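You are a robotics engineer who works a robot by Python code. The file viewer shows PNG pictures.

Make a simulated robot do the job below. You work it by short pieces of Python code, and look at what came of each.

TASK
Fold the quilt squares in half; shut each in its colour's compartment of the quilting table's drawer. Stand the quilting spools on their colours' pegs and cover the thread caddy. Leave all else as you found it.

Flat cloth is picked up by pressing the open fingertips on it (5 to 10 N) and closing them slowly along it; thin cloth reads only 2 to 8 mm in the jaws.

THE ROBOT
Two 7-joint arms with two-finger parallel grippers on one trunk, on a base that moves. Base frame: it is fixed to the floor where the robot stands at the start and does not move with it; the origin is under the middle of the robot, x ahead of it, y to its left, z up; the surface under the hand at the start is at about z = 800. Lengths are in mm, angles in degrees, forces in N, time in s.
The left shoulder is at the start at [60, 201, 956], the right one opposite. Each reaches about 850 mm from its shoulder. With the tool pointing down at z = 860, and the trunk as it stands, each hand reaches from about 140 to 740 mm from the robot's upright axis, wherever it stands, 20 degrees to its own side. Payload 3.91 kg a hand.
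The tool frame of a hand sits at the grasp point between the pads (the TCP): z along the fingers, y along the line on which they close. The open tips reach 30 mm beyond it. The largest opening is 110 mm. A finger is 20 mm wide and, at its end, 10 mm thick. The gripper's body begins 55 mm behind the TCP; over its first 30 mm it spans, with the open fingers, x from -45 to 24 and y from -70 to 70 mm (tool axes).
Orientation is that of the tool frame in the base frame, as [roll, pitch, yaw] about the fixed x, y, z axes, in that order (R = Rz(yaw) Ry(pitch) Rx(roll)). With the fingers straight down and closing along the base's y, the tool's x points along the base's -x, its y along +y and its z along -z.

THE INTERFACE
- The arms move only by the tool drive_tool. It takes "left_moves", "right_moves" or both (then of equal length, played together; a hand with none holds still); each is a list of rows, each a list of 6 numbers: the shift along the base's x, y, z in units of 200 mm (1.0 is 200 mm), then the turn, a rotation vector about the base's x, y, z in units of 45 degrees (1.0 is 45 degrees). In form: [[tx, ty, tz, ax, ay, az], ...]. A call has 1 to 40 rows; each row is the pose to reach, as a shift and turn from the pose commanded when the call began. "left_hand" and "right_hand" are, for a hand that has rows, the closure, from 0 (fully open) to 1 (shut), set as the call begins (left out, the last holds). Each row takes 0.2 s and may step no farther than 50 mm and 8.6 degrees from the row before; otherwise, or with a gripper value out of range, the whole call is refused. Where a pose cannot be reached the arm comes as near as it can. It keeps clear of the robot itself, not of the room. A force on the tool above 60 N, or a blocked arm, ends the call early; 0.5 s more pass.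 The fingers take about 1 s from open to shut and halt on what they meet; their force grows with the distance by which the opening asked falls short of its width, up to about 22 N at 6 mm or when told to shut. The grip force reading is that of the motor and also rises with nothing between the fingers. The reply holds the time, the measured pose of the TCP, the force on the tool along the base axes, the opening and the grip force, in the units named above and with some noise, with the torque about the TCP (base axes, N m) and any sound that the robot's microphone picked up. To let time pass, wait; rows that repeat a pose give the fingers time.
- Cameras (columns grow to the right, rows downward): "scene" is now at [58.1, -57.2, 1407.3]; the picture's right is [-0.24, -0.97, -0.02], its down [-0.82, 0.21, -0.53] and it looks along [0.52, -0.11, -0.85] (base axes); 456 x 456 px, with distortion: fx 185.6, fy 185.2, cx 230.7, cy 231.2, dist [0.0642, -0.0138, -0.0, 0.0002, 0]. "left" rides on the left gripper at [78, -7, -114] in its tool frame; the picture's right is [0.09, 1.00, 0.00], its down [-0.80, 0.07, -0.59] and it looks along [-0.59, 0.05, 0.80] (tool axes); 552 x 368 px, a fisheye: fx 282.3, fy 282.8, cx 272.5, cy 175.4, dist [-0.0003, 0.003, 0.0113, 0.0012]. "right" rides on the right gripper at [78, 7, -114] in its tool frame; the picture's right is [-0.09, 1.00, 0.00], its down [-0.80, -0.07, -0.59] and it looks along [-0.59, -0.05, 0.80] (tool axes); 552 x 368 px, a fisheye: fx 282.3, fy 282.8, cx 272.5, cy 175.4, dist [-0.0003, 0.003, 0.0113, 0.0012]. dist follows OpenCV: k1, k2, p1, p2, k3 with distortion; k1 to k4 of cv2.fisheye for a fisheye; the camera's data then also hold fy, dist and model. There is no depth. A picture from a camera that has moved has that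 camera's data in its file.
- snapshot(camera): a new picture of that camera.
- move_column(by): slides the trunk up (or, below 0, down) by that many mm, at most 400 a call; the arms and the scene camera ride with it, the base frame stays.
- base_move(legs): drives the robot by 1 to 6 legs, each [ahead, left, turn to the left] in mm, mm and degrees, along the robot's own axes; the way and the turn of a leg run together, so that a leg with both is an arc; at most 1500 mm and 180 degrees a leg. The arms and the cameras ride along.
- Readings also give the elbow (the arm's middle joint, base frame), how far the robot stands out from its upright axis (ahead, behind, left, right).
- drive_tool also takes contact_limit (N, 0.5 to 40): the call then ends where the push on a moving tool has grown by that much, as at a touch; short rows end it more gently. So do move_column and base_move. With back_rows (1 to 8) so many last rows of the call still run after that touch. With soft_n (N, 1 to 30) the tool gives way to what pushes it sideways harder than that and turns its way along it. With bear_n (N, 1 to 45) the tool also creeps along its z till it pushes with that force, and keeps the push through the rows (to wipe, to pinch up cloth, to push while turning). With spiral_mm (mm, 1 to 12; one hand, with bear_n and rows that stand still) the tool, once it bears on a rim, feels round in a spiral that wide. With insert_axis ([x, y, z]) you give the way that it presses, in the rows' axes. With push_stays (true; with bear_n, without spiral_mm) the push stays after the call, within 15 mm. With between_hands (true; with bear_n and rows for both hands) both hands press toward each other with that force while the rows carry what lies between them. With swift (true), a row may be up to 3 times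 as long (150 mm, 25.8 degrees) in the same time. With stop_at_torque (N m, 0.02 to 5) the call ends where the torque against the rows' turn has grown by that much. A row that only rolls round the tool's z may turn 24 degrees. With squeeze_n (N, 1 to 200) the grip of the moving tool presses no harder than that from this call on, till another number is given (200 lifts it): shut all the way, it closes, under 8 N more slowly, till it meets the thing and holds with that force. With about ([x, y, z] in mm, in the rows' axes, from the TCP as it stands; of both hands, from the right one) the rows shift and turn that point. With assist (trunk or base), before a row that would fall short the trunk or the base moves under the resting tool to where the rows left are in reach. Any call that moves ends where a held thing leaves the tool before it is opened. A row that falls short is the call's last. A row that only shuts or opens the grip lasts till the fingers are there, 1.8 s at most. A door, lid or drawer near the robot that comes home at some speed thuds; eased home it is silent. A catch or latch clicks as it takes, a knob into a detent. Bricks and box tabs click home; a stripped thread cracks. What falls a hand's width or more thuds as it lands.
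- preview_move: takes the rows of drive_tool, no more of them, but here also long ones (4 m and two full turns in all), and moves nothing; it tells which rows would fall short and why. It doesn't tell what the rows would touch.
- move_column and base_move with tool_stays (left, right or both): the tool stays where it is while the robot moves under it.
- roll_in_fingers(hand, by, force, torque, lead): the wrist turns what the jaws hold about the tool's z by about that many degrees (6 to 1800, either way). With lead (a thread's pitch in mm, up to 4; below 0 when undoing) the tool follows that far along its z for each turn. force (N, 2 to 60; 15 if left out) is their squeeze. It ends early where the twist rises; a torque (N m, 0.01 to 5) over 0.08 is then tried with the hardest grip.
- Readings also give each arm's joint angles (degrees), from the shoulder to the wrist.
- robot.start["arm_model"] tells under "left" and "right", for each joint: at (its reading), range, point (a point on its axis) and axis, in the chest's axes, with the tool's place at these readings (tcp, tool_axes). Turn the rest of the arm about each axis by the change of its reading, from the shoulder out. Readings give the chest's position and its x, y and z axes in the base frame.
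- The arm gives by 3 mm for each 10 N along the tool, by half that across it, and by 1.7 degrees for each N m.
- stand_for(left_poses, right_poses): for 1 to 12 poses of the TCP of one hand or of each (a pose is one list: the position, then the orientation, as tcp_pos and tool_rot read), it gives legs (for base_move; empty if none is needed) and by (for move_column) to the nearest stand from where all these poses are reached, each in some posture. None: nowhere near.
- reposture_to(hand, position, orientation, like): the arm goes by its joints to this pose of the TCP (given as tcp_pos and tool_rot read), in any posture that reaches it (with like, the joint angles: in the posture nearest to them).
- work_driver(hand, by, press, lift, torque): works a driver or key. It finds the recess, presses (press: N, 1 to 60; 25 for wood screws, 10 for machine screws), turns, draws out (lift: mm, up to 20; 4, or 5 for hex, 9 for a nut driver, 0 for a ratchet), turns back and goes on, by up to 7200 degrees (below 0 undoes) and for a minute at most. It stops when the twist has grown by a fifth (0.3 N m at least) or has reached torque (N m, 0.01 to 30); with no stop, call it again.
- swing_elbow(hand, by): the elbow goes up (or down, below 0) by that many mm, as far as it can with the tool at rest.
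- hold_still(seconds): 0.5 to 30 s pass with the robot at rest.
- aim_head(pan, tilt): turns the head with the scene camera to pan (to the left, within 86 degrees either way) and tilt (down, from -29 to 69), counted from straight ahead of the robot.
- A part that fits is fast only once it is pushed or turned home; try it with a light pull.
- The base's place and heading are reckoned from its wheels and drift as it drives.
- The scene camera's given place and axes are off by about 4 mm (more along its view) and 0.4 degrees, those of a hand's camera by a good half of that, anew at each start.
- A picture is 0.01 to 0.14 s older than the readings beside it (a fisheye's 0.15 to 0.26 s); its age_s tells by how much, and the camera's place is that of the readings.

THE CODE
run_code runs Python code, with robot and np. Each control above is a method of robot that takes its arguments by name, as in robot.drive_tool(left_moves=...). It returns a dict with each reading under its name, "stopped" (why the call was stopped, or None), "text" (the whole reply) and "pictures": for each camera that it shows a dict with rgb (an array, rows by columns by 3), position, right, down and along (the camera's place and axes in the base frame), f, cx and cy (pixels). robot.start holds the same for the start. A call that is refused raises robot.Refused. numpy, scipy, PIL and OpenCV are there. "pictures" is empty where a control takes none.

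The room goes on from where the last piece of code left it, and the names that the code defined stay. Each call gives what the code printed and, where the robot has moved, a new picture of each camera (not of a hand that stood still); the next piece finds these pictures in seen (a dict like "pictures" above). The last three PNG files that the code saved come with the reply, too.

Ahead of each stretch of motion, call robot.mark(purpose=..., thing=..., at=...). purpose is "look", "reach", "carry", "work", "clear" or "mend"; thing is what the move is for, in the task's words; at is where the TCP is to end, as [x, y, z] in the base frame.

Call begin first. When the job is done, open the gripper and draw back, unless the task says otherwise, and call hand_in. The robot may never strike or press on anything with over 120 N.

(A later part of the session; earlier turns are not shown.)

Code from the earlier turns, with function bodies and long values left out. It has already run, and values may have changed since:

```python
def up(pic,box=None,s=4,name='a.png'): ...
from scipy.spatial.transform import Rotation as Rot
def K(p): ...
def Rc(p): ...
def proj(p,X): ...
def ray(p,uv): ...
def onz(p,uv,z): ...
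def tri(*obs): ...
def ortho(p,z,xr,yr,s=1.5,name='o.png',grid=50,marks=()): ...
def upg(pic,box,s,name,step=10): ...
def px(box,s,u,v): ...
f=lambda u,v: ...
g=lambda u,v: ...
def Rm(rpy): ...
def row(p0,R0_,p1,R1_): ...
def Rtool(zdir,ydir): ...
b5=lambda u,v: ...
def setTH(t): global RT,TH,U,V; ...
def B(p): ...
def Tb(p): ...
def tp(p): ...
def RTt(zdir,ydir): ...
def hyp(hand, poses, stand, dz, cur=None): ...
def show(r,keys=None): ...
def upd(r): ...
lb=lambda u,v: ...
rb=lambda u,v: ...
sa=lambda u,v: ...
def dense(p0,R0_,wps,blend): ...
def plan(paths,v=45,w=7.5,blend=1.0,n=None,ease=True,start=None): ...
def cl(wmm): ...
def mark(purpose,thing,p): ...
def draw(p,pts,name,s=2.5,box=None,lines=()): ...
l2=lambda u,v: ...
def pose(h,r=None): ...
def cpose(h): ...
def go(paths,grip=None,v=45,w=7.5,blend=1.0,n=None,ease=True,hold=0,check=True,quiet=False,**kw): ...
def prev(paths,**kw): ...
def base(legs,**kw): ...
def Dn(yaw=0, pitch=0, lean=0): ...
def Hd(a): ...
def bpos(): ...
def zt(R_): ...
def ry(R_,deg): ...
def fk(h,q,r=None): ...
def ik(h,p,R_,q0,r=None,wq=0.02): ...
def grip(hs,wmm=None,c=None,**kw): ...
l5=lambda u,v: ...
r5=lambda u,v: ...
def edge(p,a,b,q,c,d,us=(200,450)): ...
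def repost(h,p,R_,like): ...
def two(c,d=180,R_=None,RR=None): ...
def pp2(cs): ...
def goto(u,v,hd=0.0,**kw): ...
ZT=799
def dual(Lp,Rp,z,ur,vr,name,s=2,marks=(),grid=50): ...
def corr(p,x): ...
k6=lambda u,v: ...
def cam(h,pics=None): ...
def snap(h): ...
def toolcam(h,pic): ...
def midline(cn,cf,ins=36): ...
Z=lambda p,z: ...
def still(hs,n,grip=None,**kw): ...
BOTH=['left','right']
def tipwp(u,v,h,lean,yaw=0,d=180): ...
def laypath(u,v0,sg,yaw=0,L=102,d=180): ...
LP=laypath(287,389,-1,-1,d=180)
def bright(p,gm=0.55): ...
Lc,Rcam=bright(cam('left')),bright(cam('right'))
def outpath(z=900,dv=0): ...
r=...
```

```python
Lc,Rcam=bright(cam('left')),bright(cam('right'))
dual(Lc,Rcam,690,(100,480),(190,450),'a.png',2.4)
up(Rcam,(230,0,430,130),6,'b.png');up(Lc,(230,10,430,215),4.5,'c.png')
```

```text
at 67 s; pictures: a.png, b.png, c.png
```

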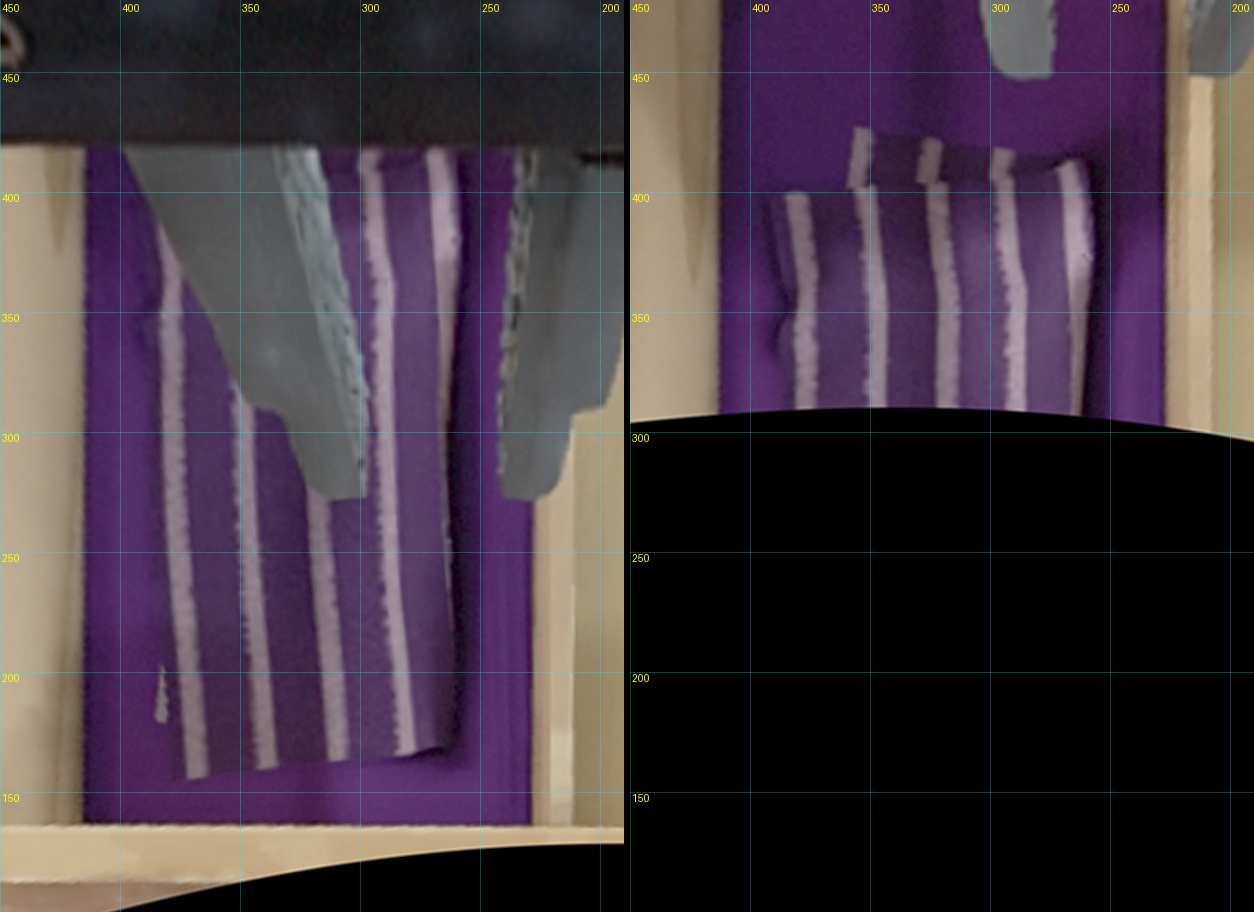

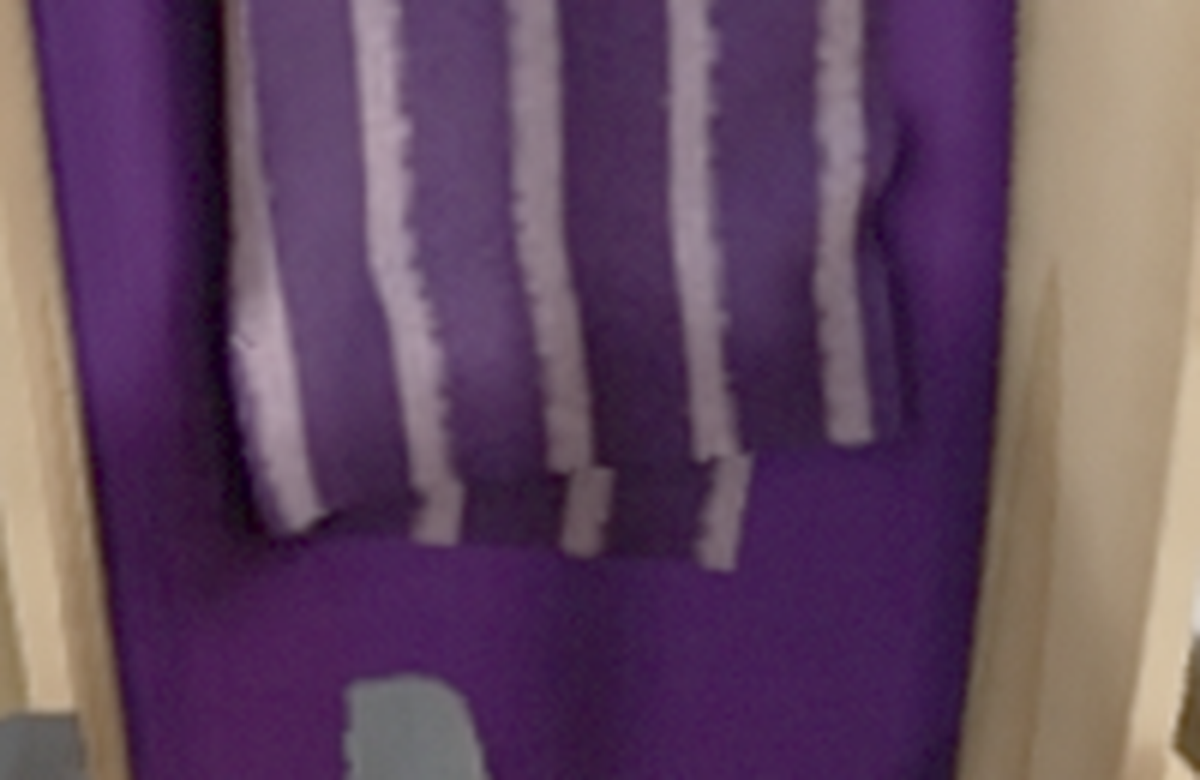

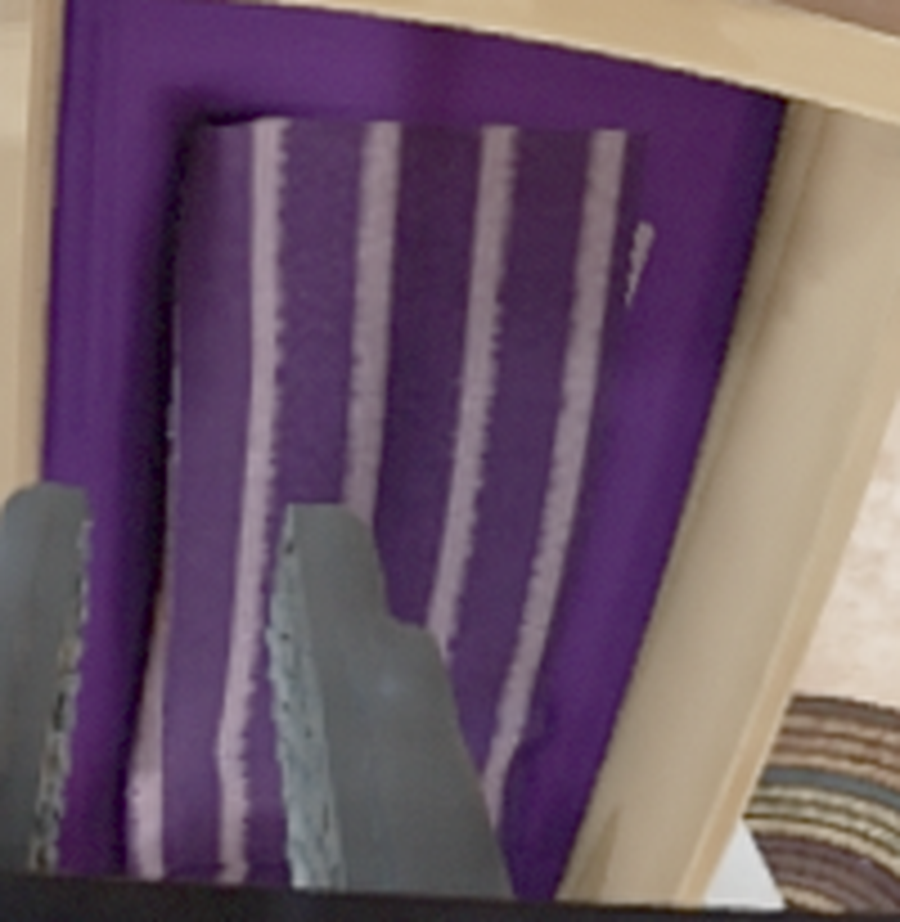

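```python
def hover(z=950,x=547,y=0,wmm=54,**kw):
    b=bpos();Rb=Rot.from_euler('z',b[2],degrees=True)
    P_=lambda xx:Rb.apply([xx,y,z])+[b[0],b[1],0]
    return go({'left':[(P_(x-90),Dn(b[2]))],'right':[(P_(x+90),Dn(b[2]))]},grip={'left':cl(wmm),'right':cl(wmm)},squeeze_n=200,**kw)
mark('reach','pink quilt square',[520,351,950])
r=hover(y=-30)
r=goto(60,381)
```

```text
left: uvz [278.6 322.1 948.8] rpy [179.9   0.2 179.3] F [0.1 0.  0.3] w 54.2 g 0.0 q [-41.7, 54.1, -9.9, 93.3, -15.2, 45.1, 46.8]
right: uvz [459.4 317.9 950.8] rpy [179.7   0.6 179.1] F [ 0.6 -0.1 -0.2] w 54.1 g 0.0 q [-16.8, 63.1, -3.0, 59.4, -17.7, 61.5, 24.1]
base uv [-178.7  355.2] hd -0.7 trunk [-571.0, 19.0] t 68.1
stopped: None
left joints allow a turn about the tool's z of: [240.0, -180.0]
right joints allow a turn about the tool's z of: [160.0, -210.0]
stops so far: 1, the hardest at 73 N
left: uvz [514.  354.9 948.1] rpy [-1.798e+02  1.000e-01 -1.796e+02] F [-0.1 -0.6  0. ] w 54.2 g 0.0 q [-39.9, 52.6, -9.7, 94.1, -15.1, 45.0, 45.0]
right: uvz [686.4 357.5 944.2] rpy [-179.4   -1.1 -179.1] F [ 0.4  0.7 -0.3] w 54.1 g 0.2 q [-18.3, 64.6, -3.3, 58.0, -17.8, 63.9, 24.8]
base uv [ 55.4 382.6] hd 0.4 trunk [-570.0, 20.0] t 70.6
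stopped: None
stops so far: 1, the hardest at 73 N
at 71 s; pictures: scene, right, left
```

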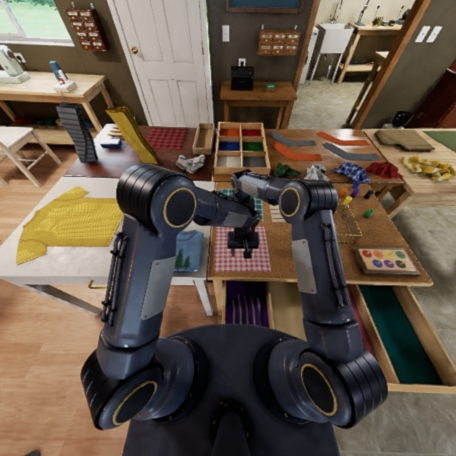

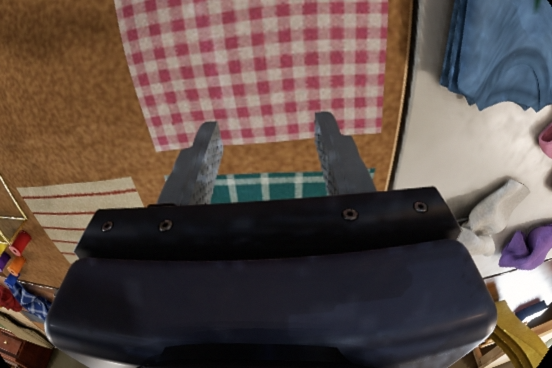

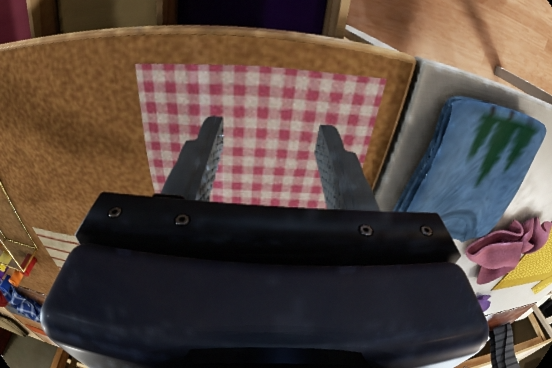

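```python
def settle(t=0.5):
    r=upd(robot.hold_still(seconds=t));show(r);return r
r=settle()
Lc,Rcam=snap('left'),snap('right')
cn=onz(Lc,[(136,64),(385.5,78.5)],ZT);cf=onz(Rcam,[(156,152),(381.5,133)],ZT)
print(cn.round(1),cf.round(1),midline(cn,cf))
dual(Lc,Rcam,ZT,(440,820),(160,520),'a.png',1.9,marks=list(cn)+list(cf))
```

```text
left: uvz [513.7 356.2 948.9] rpy [ 180.     0.2 -179.5] F [-0.1  0.5  0.2] w 54.2 g 0.1 q [-40.1, 51.7, -9.8, 95.5, -15.2, 44.3, 45.1]
right: uvz [690.2 356.5 948.4] rpy [-179.8   -0.3 -179.2] F [0.2 0.3 0.1] w 54.1 g 0.0 q [-18.7, 64.0, -3.5, 58.3, -17.9, 63.4, 25.2]
base uv [ 55.5 382.5] hd 0.5 trunk [-570.0, 20.0] t 71.1
stopped: None
left_mean force: [-0.06, -0.13, 0.0]
right_mean force: [-0.2, 0.25, -0.18]
stops so far: 1, the hardest at 73 N
[[507.1 221.5 799. ]
 [502.3 474.  799. ]] [[765.  217.5 799. ]
 [760.5 474.3 799. ]] (array([543.70826033, 347.47249111, 799.        ]), array([723.70371399, 346.19317018, 799.        ]), np.float64(-0.40722392892309267))
at 71 s; pictures: scene, right, a.png
```

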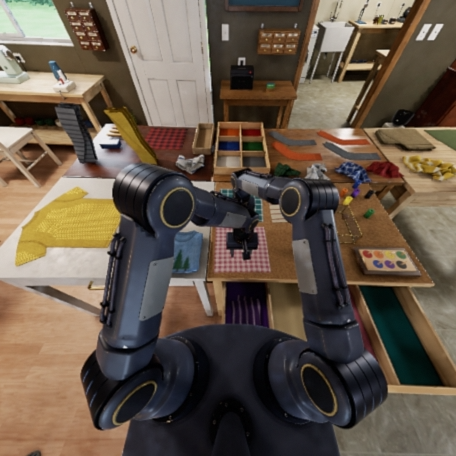

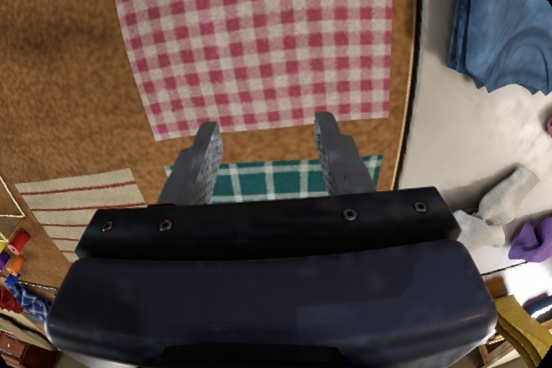

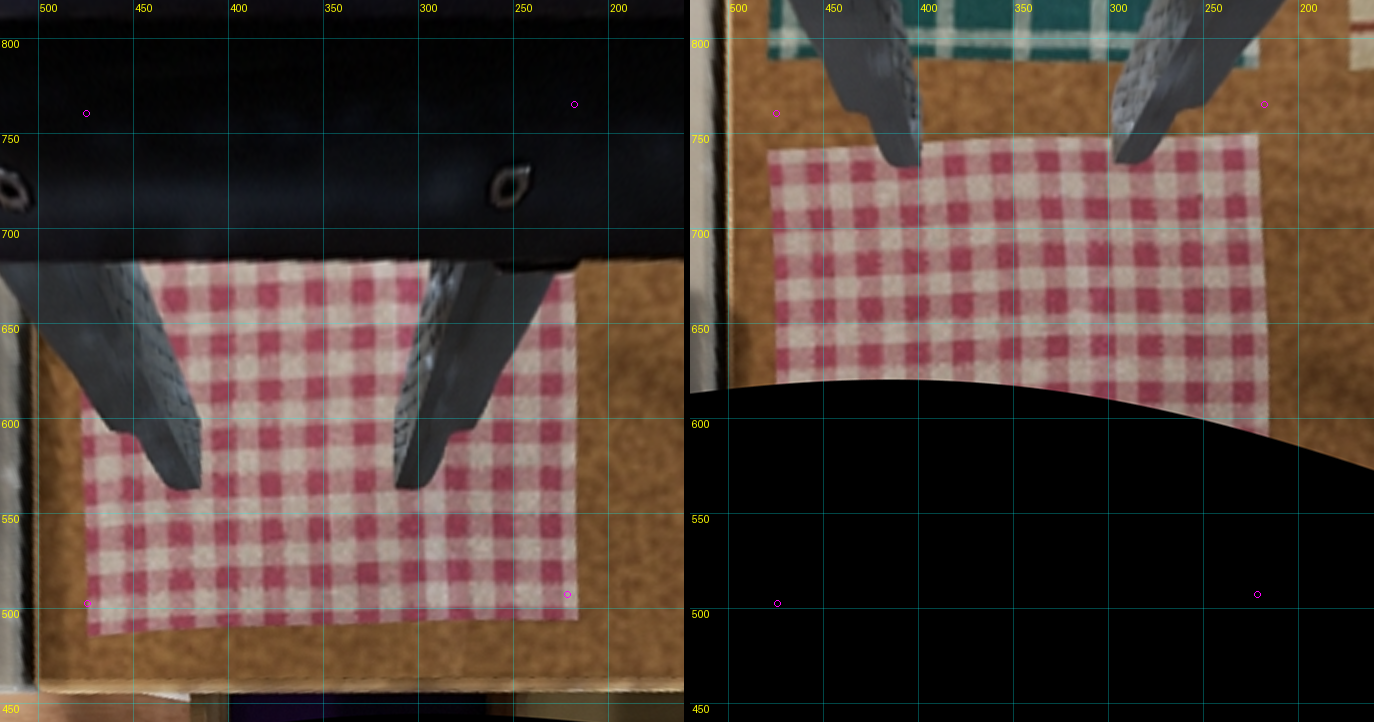

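```python
def pinchpts(cn,cf,off):
    pn,pf,yw=midline(np.array(cn,float),np.array(cf,float));n=np.array([-np.sin(np.radians(yw)),np.cos(np.radians(yw)),0])
    return pn+n*off,pf+n*off,yw
pn,pf,yw=pinchpts([[485.5,474,ZT],[494,216,ZT]],[[741,479,ZT],[749.5,221,ZT]],11.7);print(pn,pf,yw)
mark('reach','pink quilt square',Z(pn,831))
r=go({'left':[(Z(pn,838),Dn(yw))],'right':[(Z(pf,838),Dn(yw))]},v=35)
Lc,Rcam=snap('left'),snap('right')
dual(Lc,Rcam,ZT+2,(440,820),(160,520),'a.png',1.9,marks=[pn,pf])
```

```text
[527.28830945 357.43684501 799.        ] [707.25385257 360.9586756  799.        ] 1.1211050316127316
left: uvz [529.7 358.2 836.7] rpy [-179.9   -0.2 -179.1] F [ 0.3  0.4 -0.8] w 54.2 g 0.1 q [-35.3, 67.2, -11.4, 90.8, -15.3, 32.5, 44.2]
right: uvz [708.8 359.8 833.5] rpy [ 179.9   -0.5 -178.7] F [-0.4 -0.5 -0.5] w 54.1 g 0.1 q [-14.9, 79.1, -4.0, 48.5, -18.1, 57.4, 23.2]
base uv [ 55.5 382.6] hd 0.4 trunk [-570.0, 20.0] t 72.5
stopped: None
left joints allow a turn about the tool's z of: [240.0, -180.0]
right joints allow a turn about the tool's z of: [160.0, -200.0]
stops so far: 1, the hardest at 73 N
at 72 s; pictures: scene, right, left, a.png
```

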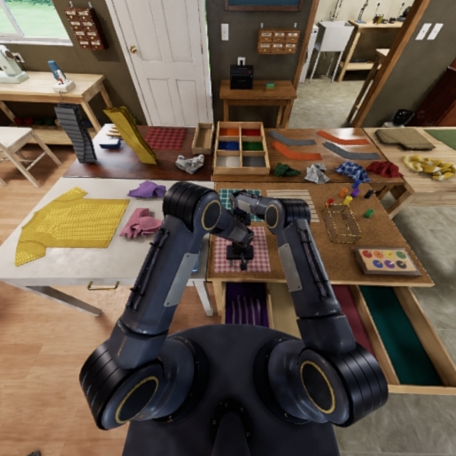

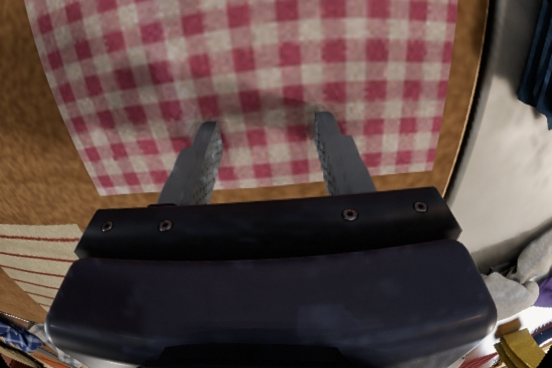

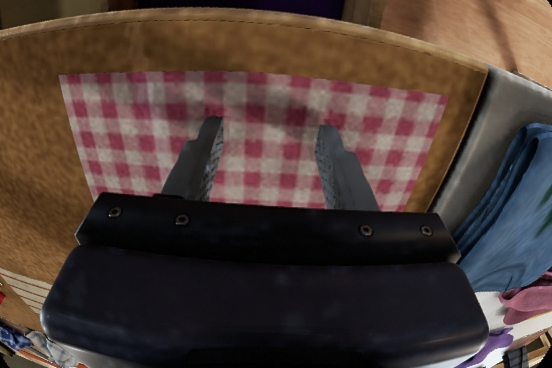

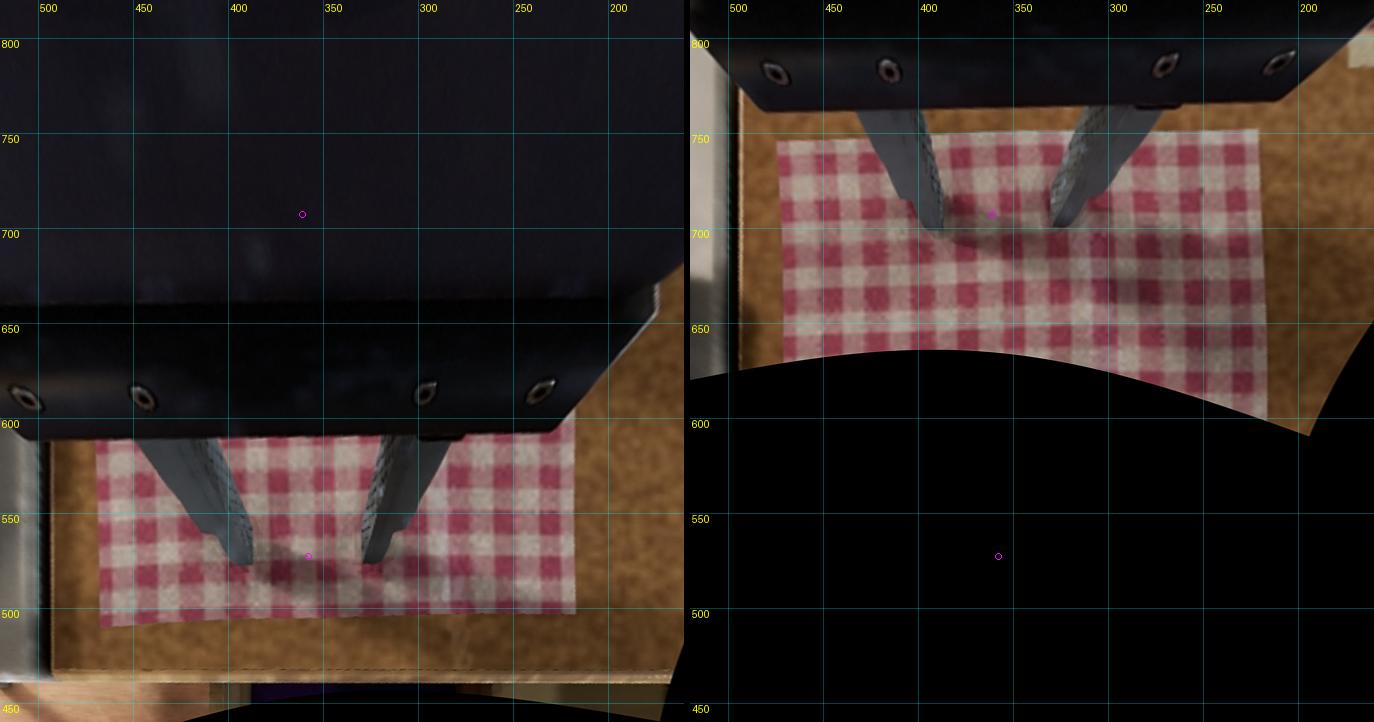

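```python
mark('work','pink quilt square',Z(pn,831))
r=go({'left':[(Z(pn,834)+[0,-3,0],Dn(yw))],'right':[(Z(pf,836),Dn(yw))]},n=1,hold=4,bear_n=7)
print(r['left_wrist_torque'],r['right_wrist_torque'])
Lb,Rb_=snap('left'),snap('right')
if r['stopped'] is None and min(r['left_contact_force'][2],r['right_contact_force'][2])>4:
    r=still(BOTH,8,{'left':1,'right':1},bear_n=7,squeeze_n=7.5)
    Lc,Rcam=snap('left'),snap('right')
    dual(Lc,Rcam,ZT+2,(440,820),(160,520),'a.png',1.9,marks=[pn,pf])
```

```text
left: uvz [528.8 356.5 831.1] rpy [-180.    -0.2 -179.1] F [-1.2  1.4  8.1] w 54.2 g 0.6 q [-35.3, 68.4, -11.3, 89.6, -15.2, 32.7, 44.3]
right: uvz [707.7 360.7 830.5] rpy [ 180.    -0.3 -178.6] F [3.1 2.  8.8] w 53.8 g 0.0 q [-14.6, 79.5, -4.0, 48.4, -18.1, 56.9, 23.0]
base uv [ 55.4 382.6] hd 0.4 trunk [-570.0, 20.0] t 73.6
stopped: None
left_mean force: [-0.15, 2.31, 8.84]
right_mean force: [1.0, -0.67, 8.78]
left joints allow a turn about the tool's z of: [240.0, -180.0]
right joints allow a turn about the tool's z of: [160.0, -200.0]
stops so far: 1, the hardest at 73 N
[0.03, 0.03, 0.01] [-0.01, -0.14, 0.04]
left: uvz [531.5 354.5 829.9] rpy [ 1.799e+02  1.000e-01 -1.788e+02] F [0.7 1.5 6.6] w 2.4 g 6.9 q [-35.5, 68.5, -11.5, 89.6, -15.1, 32.6, 44.5]
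right: uvz [706.3 357.9 830.5] rpy [-179.9   -0.4 -179.2] F [-1.8 -1.4  6. ] w 2.0 g 11.3 q [-14.7, 79.4, -4.2, 48.5, -18.0, 57.0, 23.3]
base uv [ 55.4 382.6] hd 0.4 trunk [-570.0, 20.0] t 80.3
stopped: None
left_mean force: [0.38, 0.93, 6.79]
right_mean force: [-0.72, -1.06, 7.0]
left joints allow a turn about the tool's z of: [240.0, -180.0]
right joints allow a turn about the tool's z of: [160.0, -200.0]
stops so far: 1, the hardest at 73 N
at 80 s; pictures: scene, right, left, a.png
```

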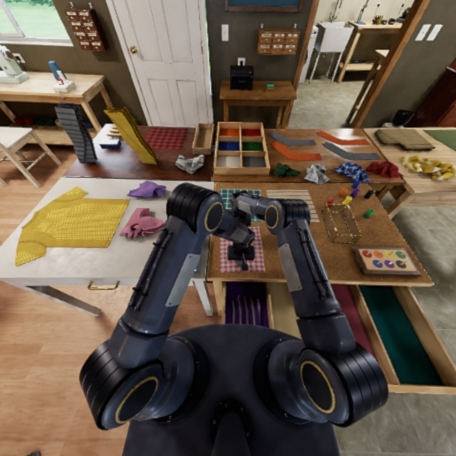

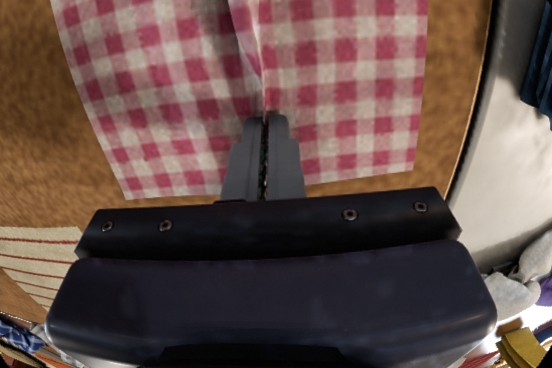

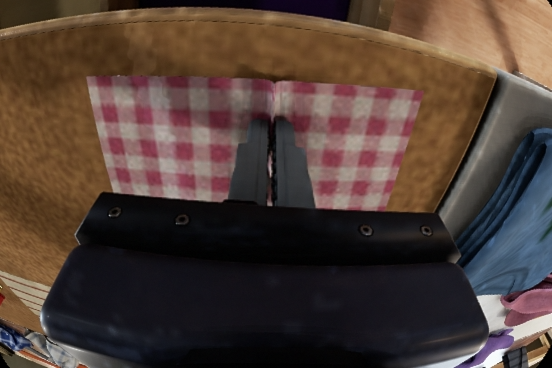

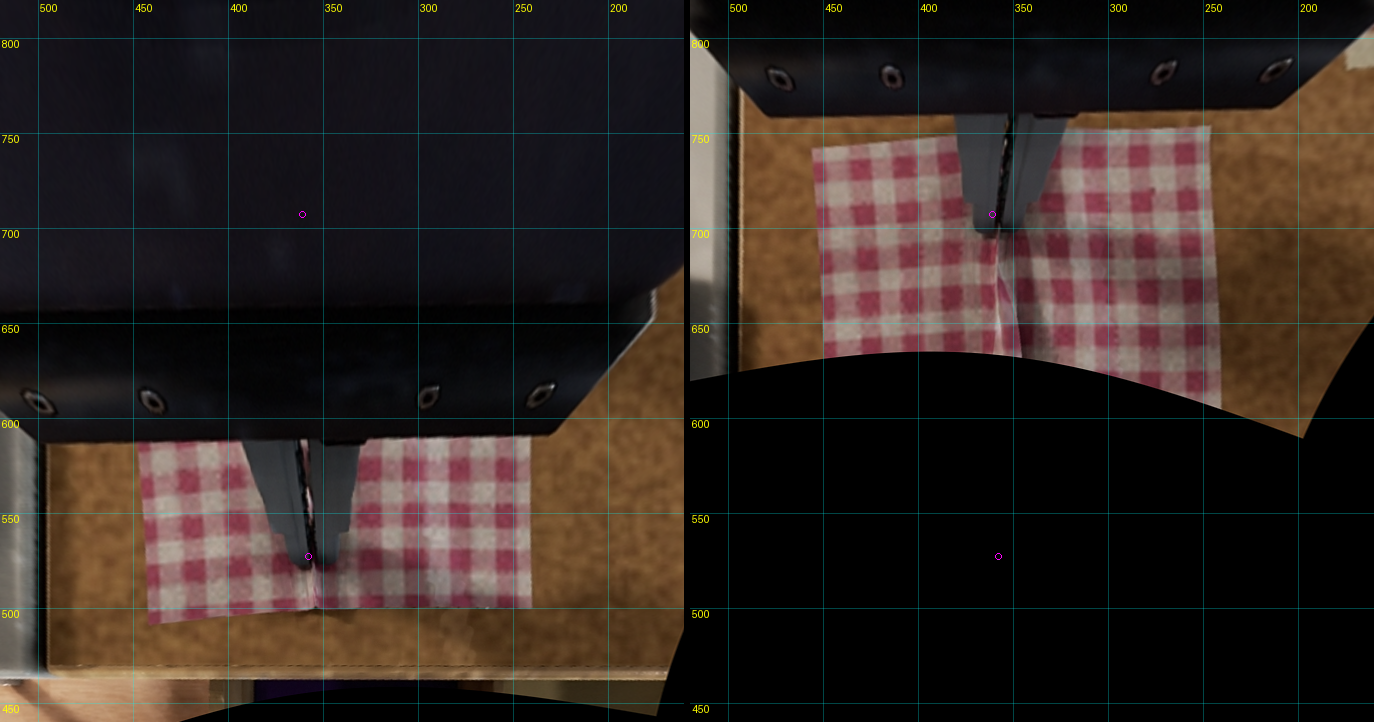

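```python
pl_,pr_=pose('left')[0],pose('right')[0]
mark('work','pink quilt square',Z(pl_,965))
r=go({'left':[(Z(pl_,968),Dn(yw))],'right':[(Z(pr_,968),Dn(yw))]},grip={'left':1,'right':1},v=24,squeeze_n=20)
ok=r['stopped'] is None and min(r['left_width'],r['right_width'])>1
up(snap('left'),(170,0,380,215),4,'a.png')
if ok:
    mark('carry','pink quilt square',[205,-130,728])
    r=goto(-190,-40);r=settle()
    Lc,Rcam=snap('left'),snap('right')
    dual(Lc,Rcam,686,(100,520),(-260,100),'b.png',1.8)
    dual(Lc,Rcam,800,(300,600),(-260,100),'c.png',1.8)
```

```text
left: uvz [531.  356.8 968.5] rpy [-179.9   -0.  -178.9] F [-0.2 -0.8 -0.9] w 2.2 g 22.2 q [-39.6, 50.8, -9.9, 91.6, -14.1, 48.8, 43.7]
right: uvz [706.4 358.5 968. ] rpy [-179.9   -0.2 -178.7] F [-0.4  0.4  0.1] w 2.0 g 11.3 q [-18.8, 65.0, -3.6, 52.1, -16.8, 68.2, 22.7]
base uv [ 55.4 382.6] hd 0.4 trunk [-570.0, 20.0] t 82.7
stopped: None
left joints allow a turn about the tool's z of: [240.0, -180.0]
right joints allow a turn about the tool's z of: [150.0, -200.0]
stops so far: 1, the hardest at 73 N
left: uvz [287.4 -74.2 968.8] rpy [-179.9    0.3 -177.4] F [ 0.2 -0.9  0.5] w 2.2 g 22.1 q [-35.2, 47.1, -9.8, 96.9, -14.2, 44.4, 39.5]
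right: uvz [459.4 -64.5 966.8] rpy [ 179.7    0.2 -177.1] F [-0.2  0.1  0.2] w 2.0 g 11.6 q [-22.9, 68.9, -4.6, 48.2, -17.4, 70.0, 26.5]
base uv [-190.5  -58.1] hd 1.8 trunk [-570.0, 20.0] t 86.3
stopped: None
the left wrist leant on something, up to 10 N: 
stops so far: 1, the hardest at 73 N
left: uvz [290.  -73.9 971.3] rpy [-179.9    0.2 -177.4] F [0.4 0.  0.4] w 2.2 g 21.9 q [-35.1, 47.1, -9.7, 96.6, -14.2, 44.8, 39.4]
right: uvz [462.3 -63.6 966.6] rpy [ 179.8    0.2 -177.4] F [-0.4 -0.8 -0.2] w 2.0 g 11.3 q [-23.0, 68.9, -4.6, 48.1, -17.4, 70.0, 26.8]
base uv [-190.4  -58. ] hd 1.8 trunk [-570.0, 20.0] t 86.8
stopped: None
left_mean force: [0.02, 0.07, -0.1]
right_mean force: [0.63, 0.08, 0.26]
stops so far: 1, the hardest at 73 N
at 87 s; pictures: scene, right, left, a.png, b.png, c.png
```

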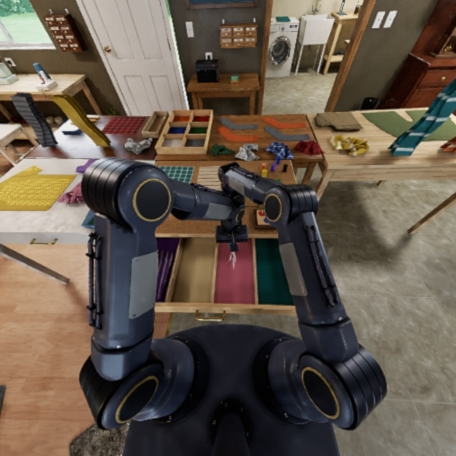

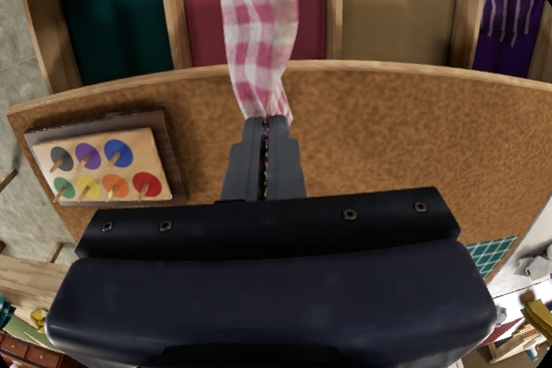

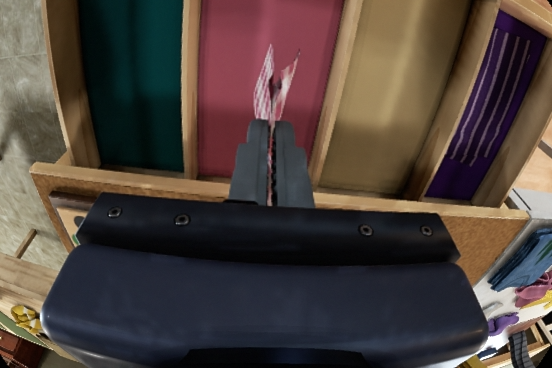

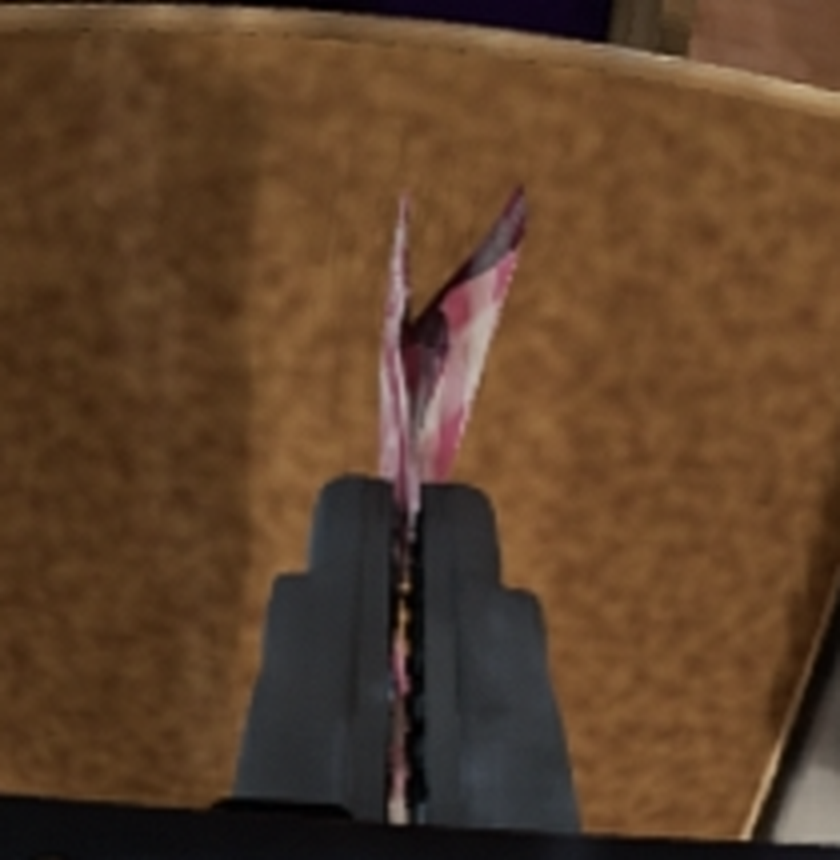

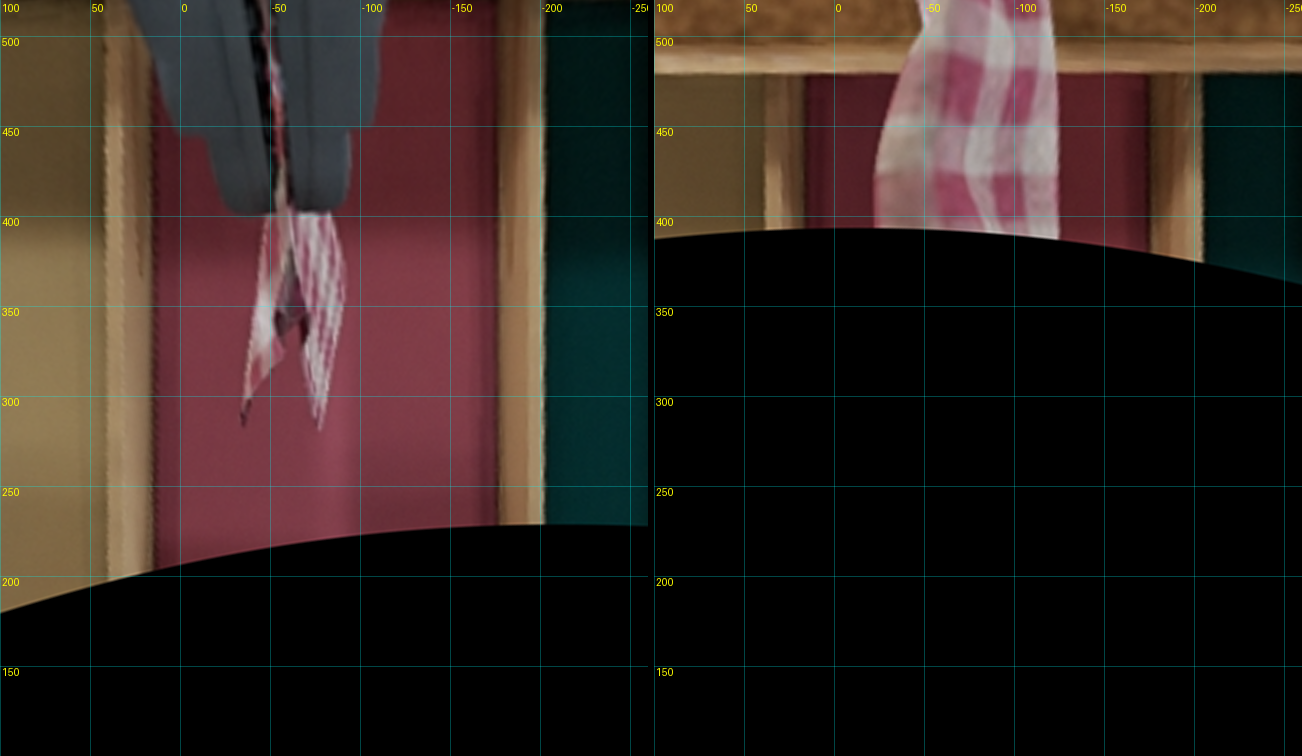

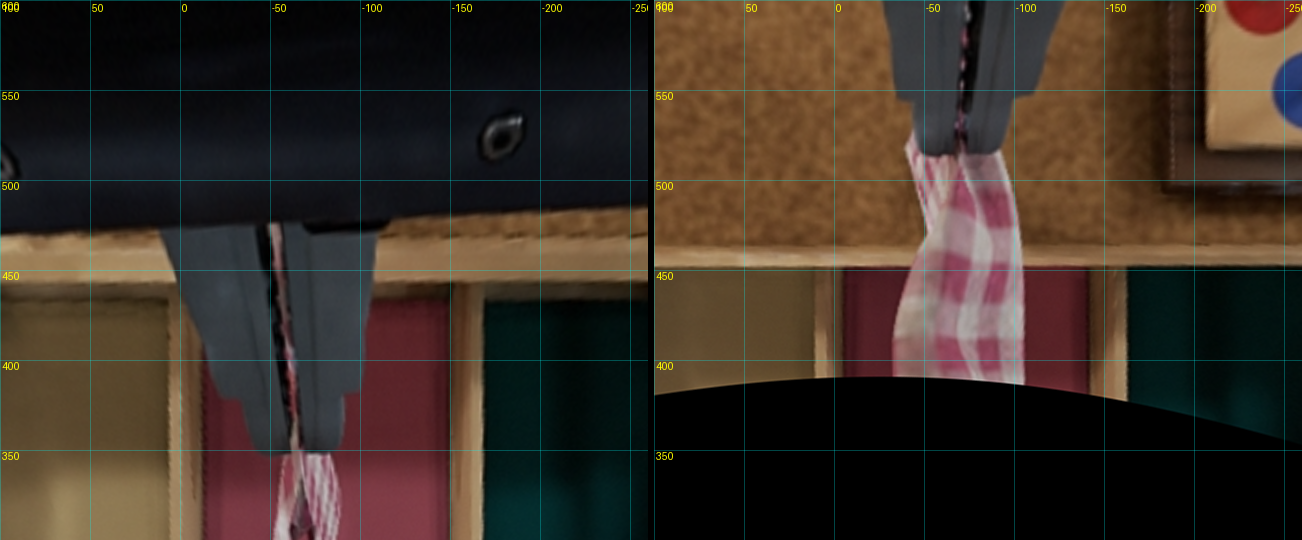

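```python
def laypath(u,v0,sg,yaw=0,d=180):
    W=[tipwp(u,v0+sg*dv,h,sg*ln,yaw,d) for dv,h,ln in ((0,145,0),(1,119,0),(10,109,0),(22,91,4),(50,62,14),(76,36,24),(99,17,30))]
    return {'left':[w[0] for w in W],'right':[w[1] for w in W]}
LP=laypath(297,-21,-1,0,d=178)
first={'left':[(np.array([215,-27,925.]),Dn(0.5)),LP['left'][0]],'right':[(np.array([392,-26,925.]),Dn(0.5)),LP['right'][0]]}
print(prev({h:first[h]+LP[h][1:] for h in BOTH}))
r=go(first,v=30)
if r['stopped'] is None: r=go({h:LP[h][1:] for h in BOTH},v=12,w=4,blend=0.8)
Lc,Rcam=bright(snap('left'),.7),bright(snap('right'),.7)
dual(Lc,Rcam,690,(100,480),(-210,50),'a.png',2.4)
```

```text
every row is in reach
left: uvz [208.5 -18.3 860.8] rpy [-179.7   -0.2  179.9] F [-0.1 -0.4  0.5] w 2.2 g 21.8 q [-33.0, 54.8, -14.7, 116.3, -19.1, 16.6, 40.4]
right: uvz [385.7 -20.  861.3] rpy [ 1.800e+02  1.000e-01 -1.796e+02] F [ 0.4 -0.5 -0.1] w 2.0 g 11.5 q [-28.1, 73.4, -7.2, 65.7, -17.5, 50.2, 38.9]
base uv [-190.6  -58. ] hd 1.8 trunk [-570.0, 20.0] t 89.9
stopped: None
left joints allow a turn about the tool's z of: [250.0, -200.0]
right joints allow a turn about the tool's z of: [150.0, -220.0]
stops so far: 1, the hardest at 73 N
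left: uvz [ 210.3 -134.1  728.5] rpy [ 150.8    0.4 -179.9] F [-0.2 -0.8 -0.7] w 2.2 g 22.1 q [-56.2, 96.0, -20.1, 74.0, -13.4, 48.1, 62.1]
right: uvz [ 389.6 -135.1  728.5] rpy [ 149.8    0.5 -180. ] F [-0.2  0.3 -0.1] w 2.0 g 11.5 q [13.8, 79.7, 14.7, 72.2, -12.4, 27.8, 0.3]
base uv [-190.5  -58.1] hd 1.8 trunk [-570.0, 20.0] t 93.8
stopped: None
left joints allow a turn about the tool's z of: [250.0, -110.0]
right joints allow a turn about the tool's z of: [210.0, -190.0]
stops so far: 1, the hardest at 73 N
at 94 s; pictures: scene, right, left, a.png
```

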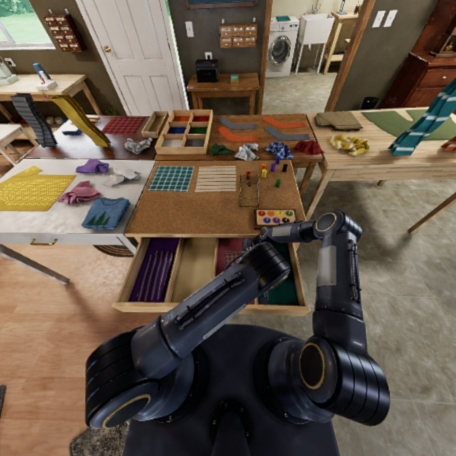

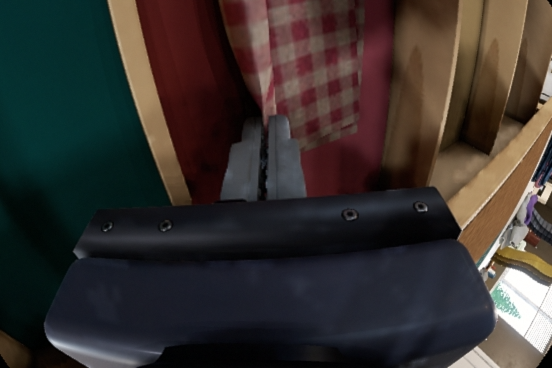

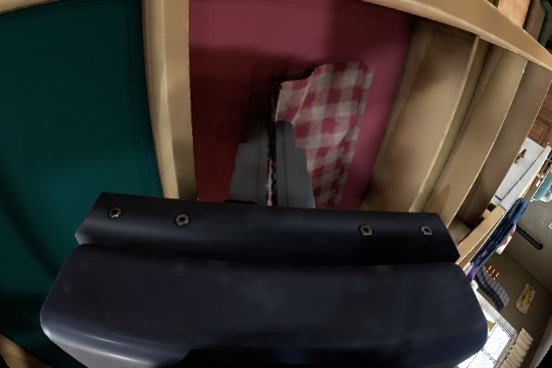

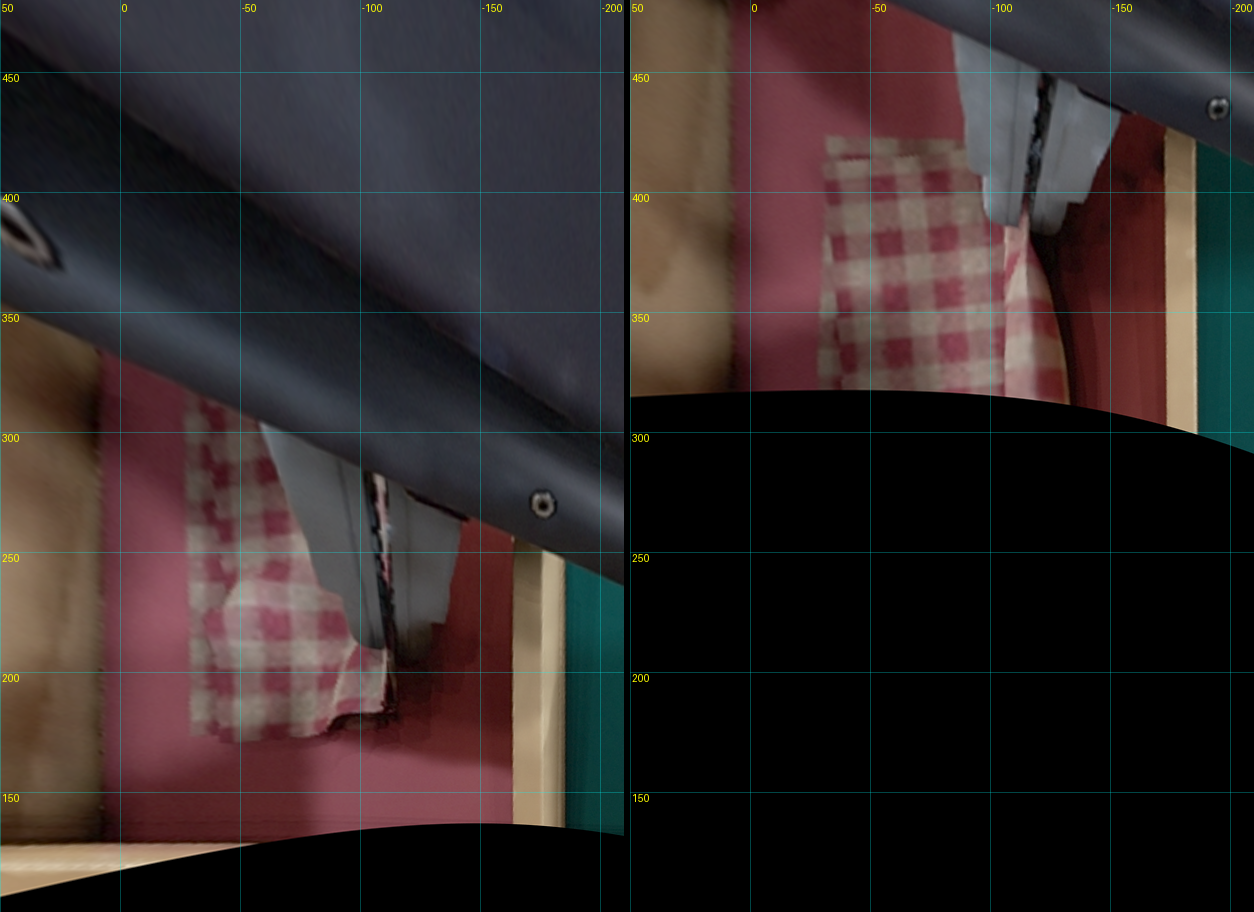

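```python
mark('clear','pink quilt square',[200,-130,910])
r=grip(BOTH,24,squeeze_n=200)
o=outpath(915,30)
o['left'][1]=(o['left'][1][0]+[-4,0,0],Dn());o['right'][1]=(o['right'][1][0]+[18,0,0],Dn())
if r['stopped'] is None: r=go(o,v=30,w=6)
Lc,Rcam=bright(snap('left'),.7),bright(snap('right'),.7)
dual(Lc,Rcam,690,(100,480),(-210,50),'a.png',2.4)
up(Rcam,(230,0,430,130),6,'b.png');up(Lc,(230,10,430,215),4.5,'c.png')
```

```text
left: uvz [ 209.9 -133.1  727.6] rpy [150.6   0.  179.8] F [-0.1 -0.1 -0.6] w 24.3 g 0.0 q [-56.0, 96.0, -20.0, 74.2, -13.4, 48.1, 61.8]
right: uvz [ 387.8 -132.7  729.9] rpy [ 149.8    0.5 -179.8] F [-0.8 -0.7 -0.2] w 24.1 g 0.1 q [13.8, 79.7, 14.7, 72.5, -12.4, 27.6, 0.2]
base uv [-190.5  -58.1] hd 1.8 trunk [-570.0, 20.0] t 94.8
stopped: None
left_mean force: [0.05, 0.03, -0.02]
right_mean force: [0.0, 0.17, 0.08]
left joints allow a turn about the tool's z of: [250.0, -110.0]
right joints allow a turn about the tool's z of: [210.0, -190.0]
stops so far: 1, the hardest at 73 N
left: uvz [ 199.7 -125.2  908.2] rpy [ 179.9   -0.5 -179.9] F [-0.8  0.3  0.3] w 24.3 g 0.1 q [-48.0, 54.6, -12.3, 107.0, -10.0, 30.4, 47.3]
right: uvz [ 404.4 -129.3  915.8] rpy [ 1.800e+02  1.000e-01 -1.799e+02] F [-0.7 -0.6 -0.1] w 24.1 g 0.0 q [-17.6, 59.6, -4.0, 74.8, -22.8, 52.1, 31.8]
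base uv [-190.6  -58. ] hd 1.8 trunk [-570.0, 20.0] t 96.9
stopped: None
left joints allow a turn about the tool's z of: [260.0, -180.0]
right joints allow a turn about the tool's z of: [170.0, -220.0]
stops so far: 1, the hardest at 73 N
at 97 s; pictures: scene, right, left, a.png, b.png, c.png
```

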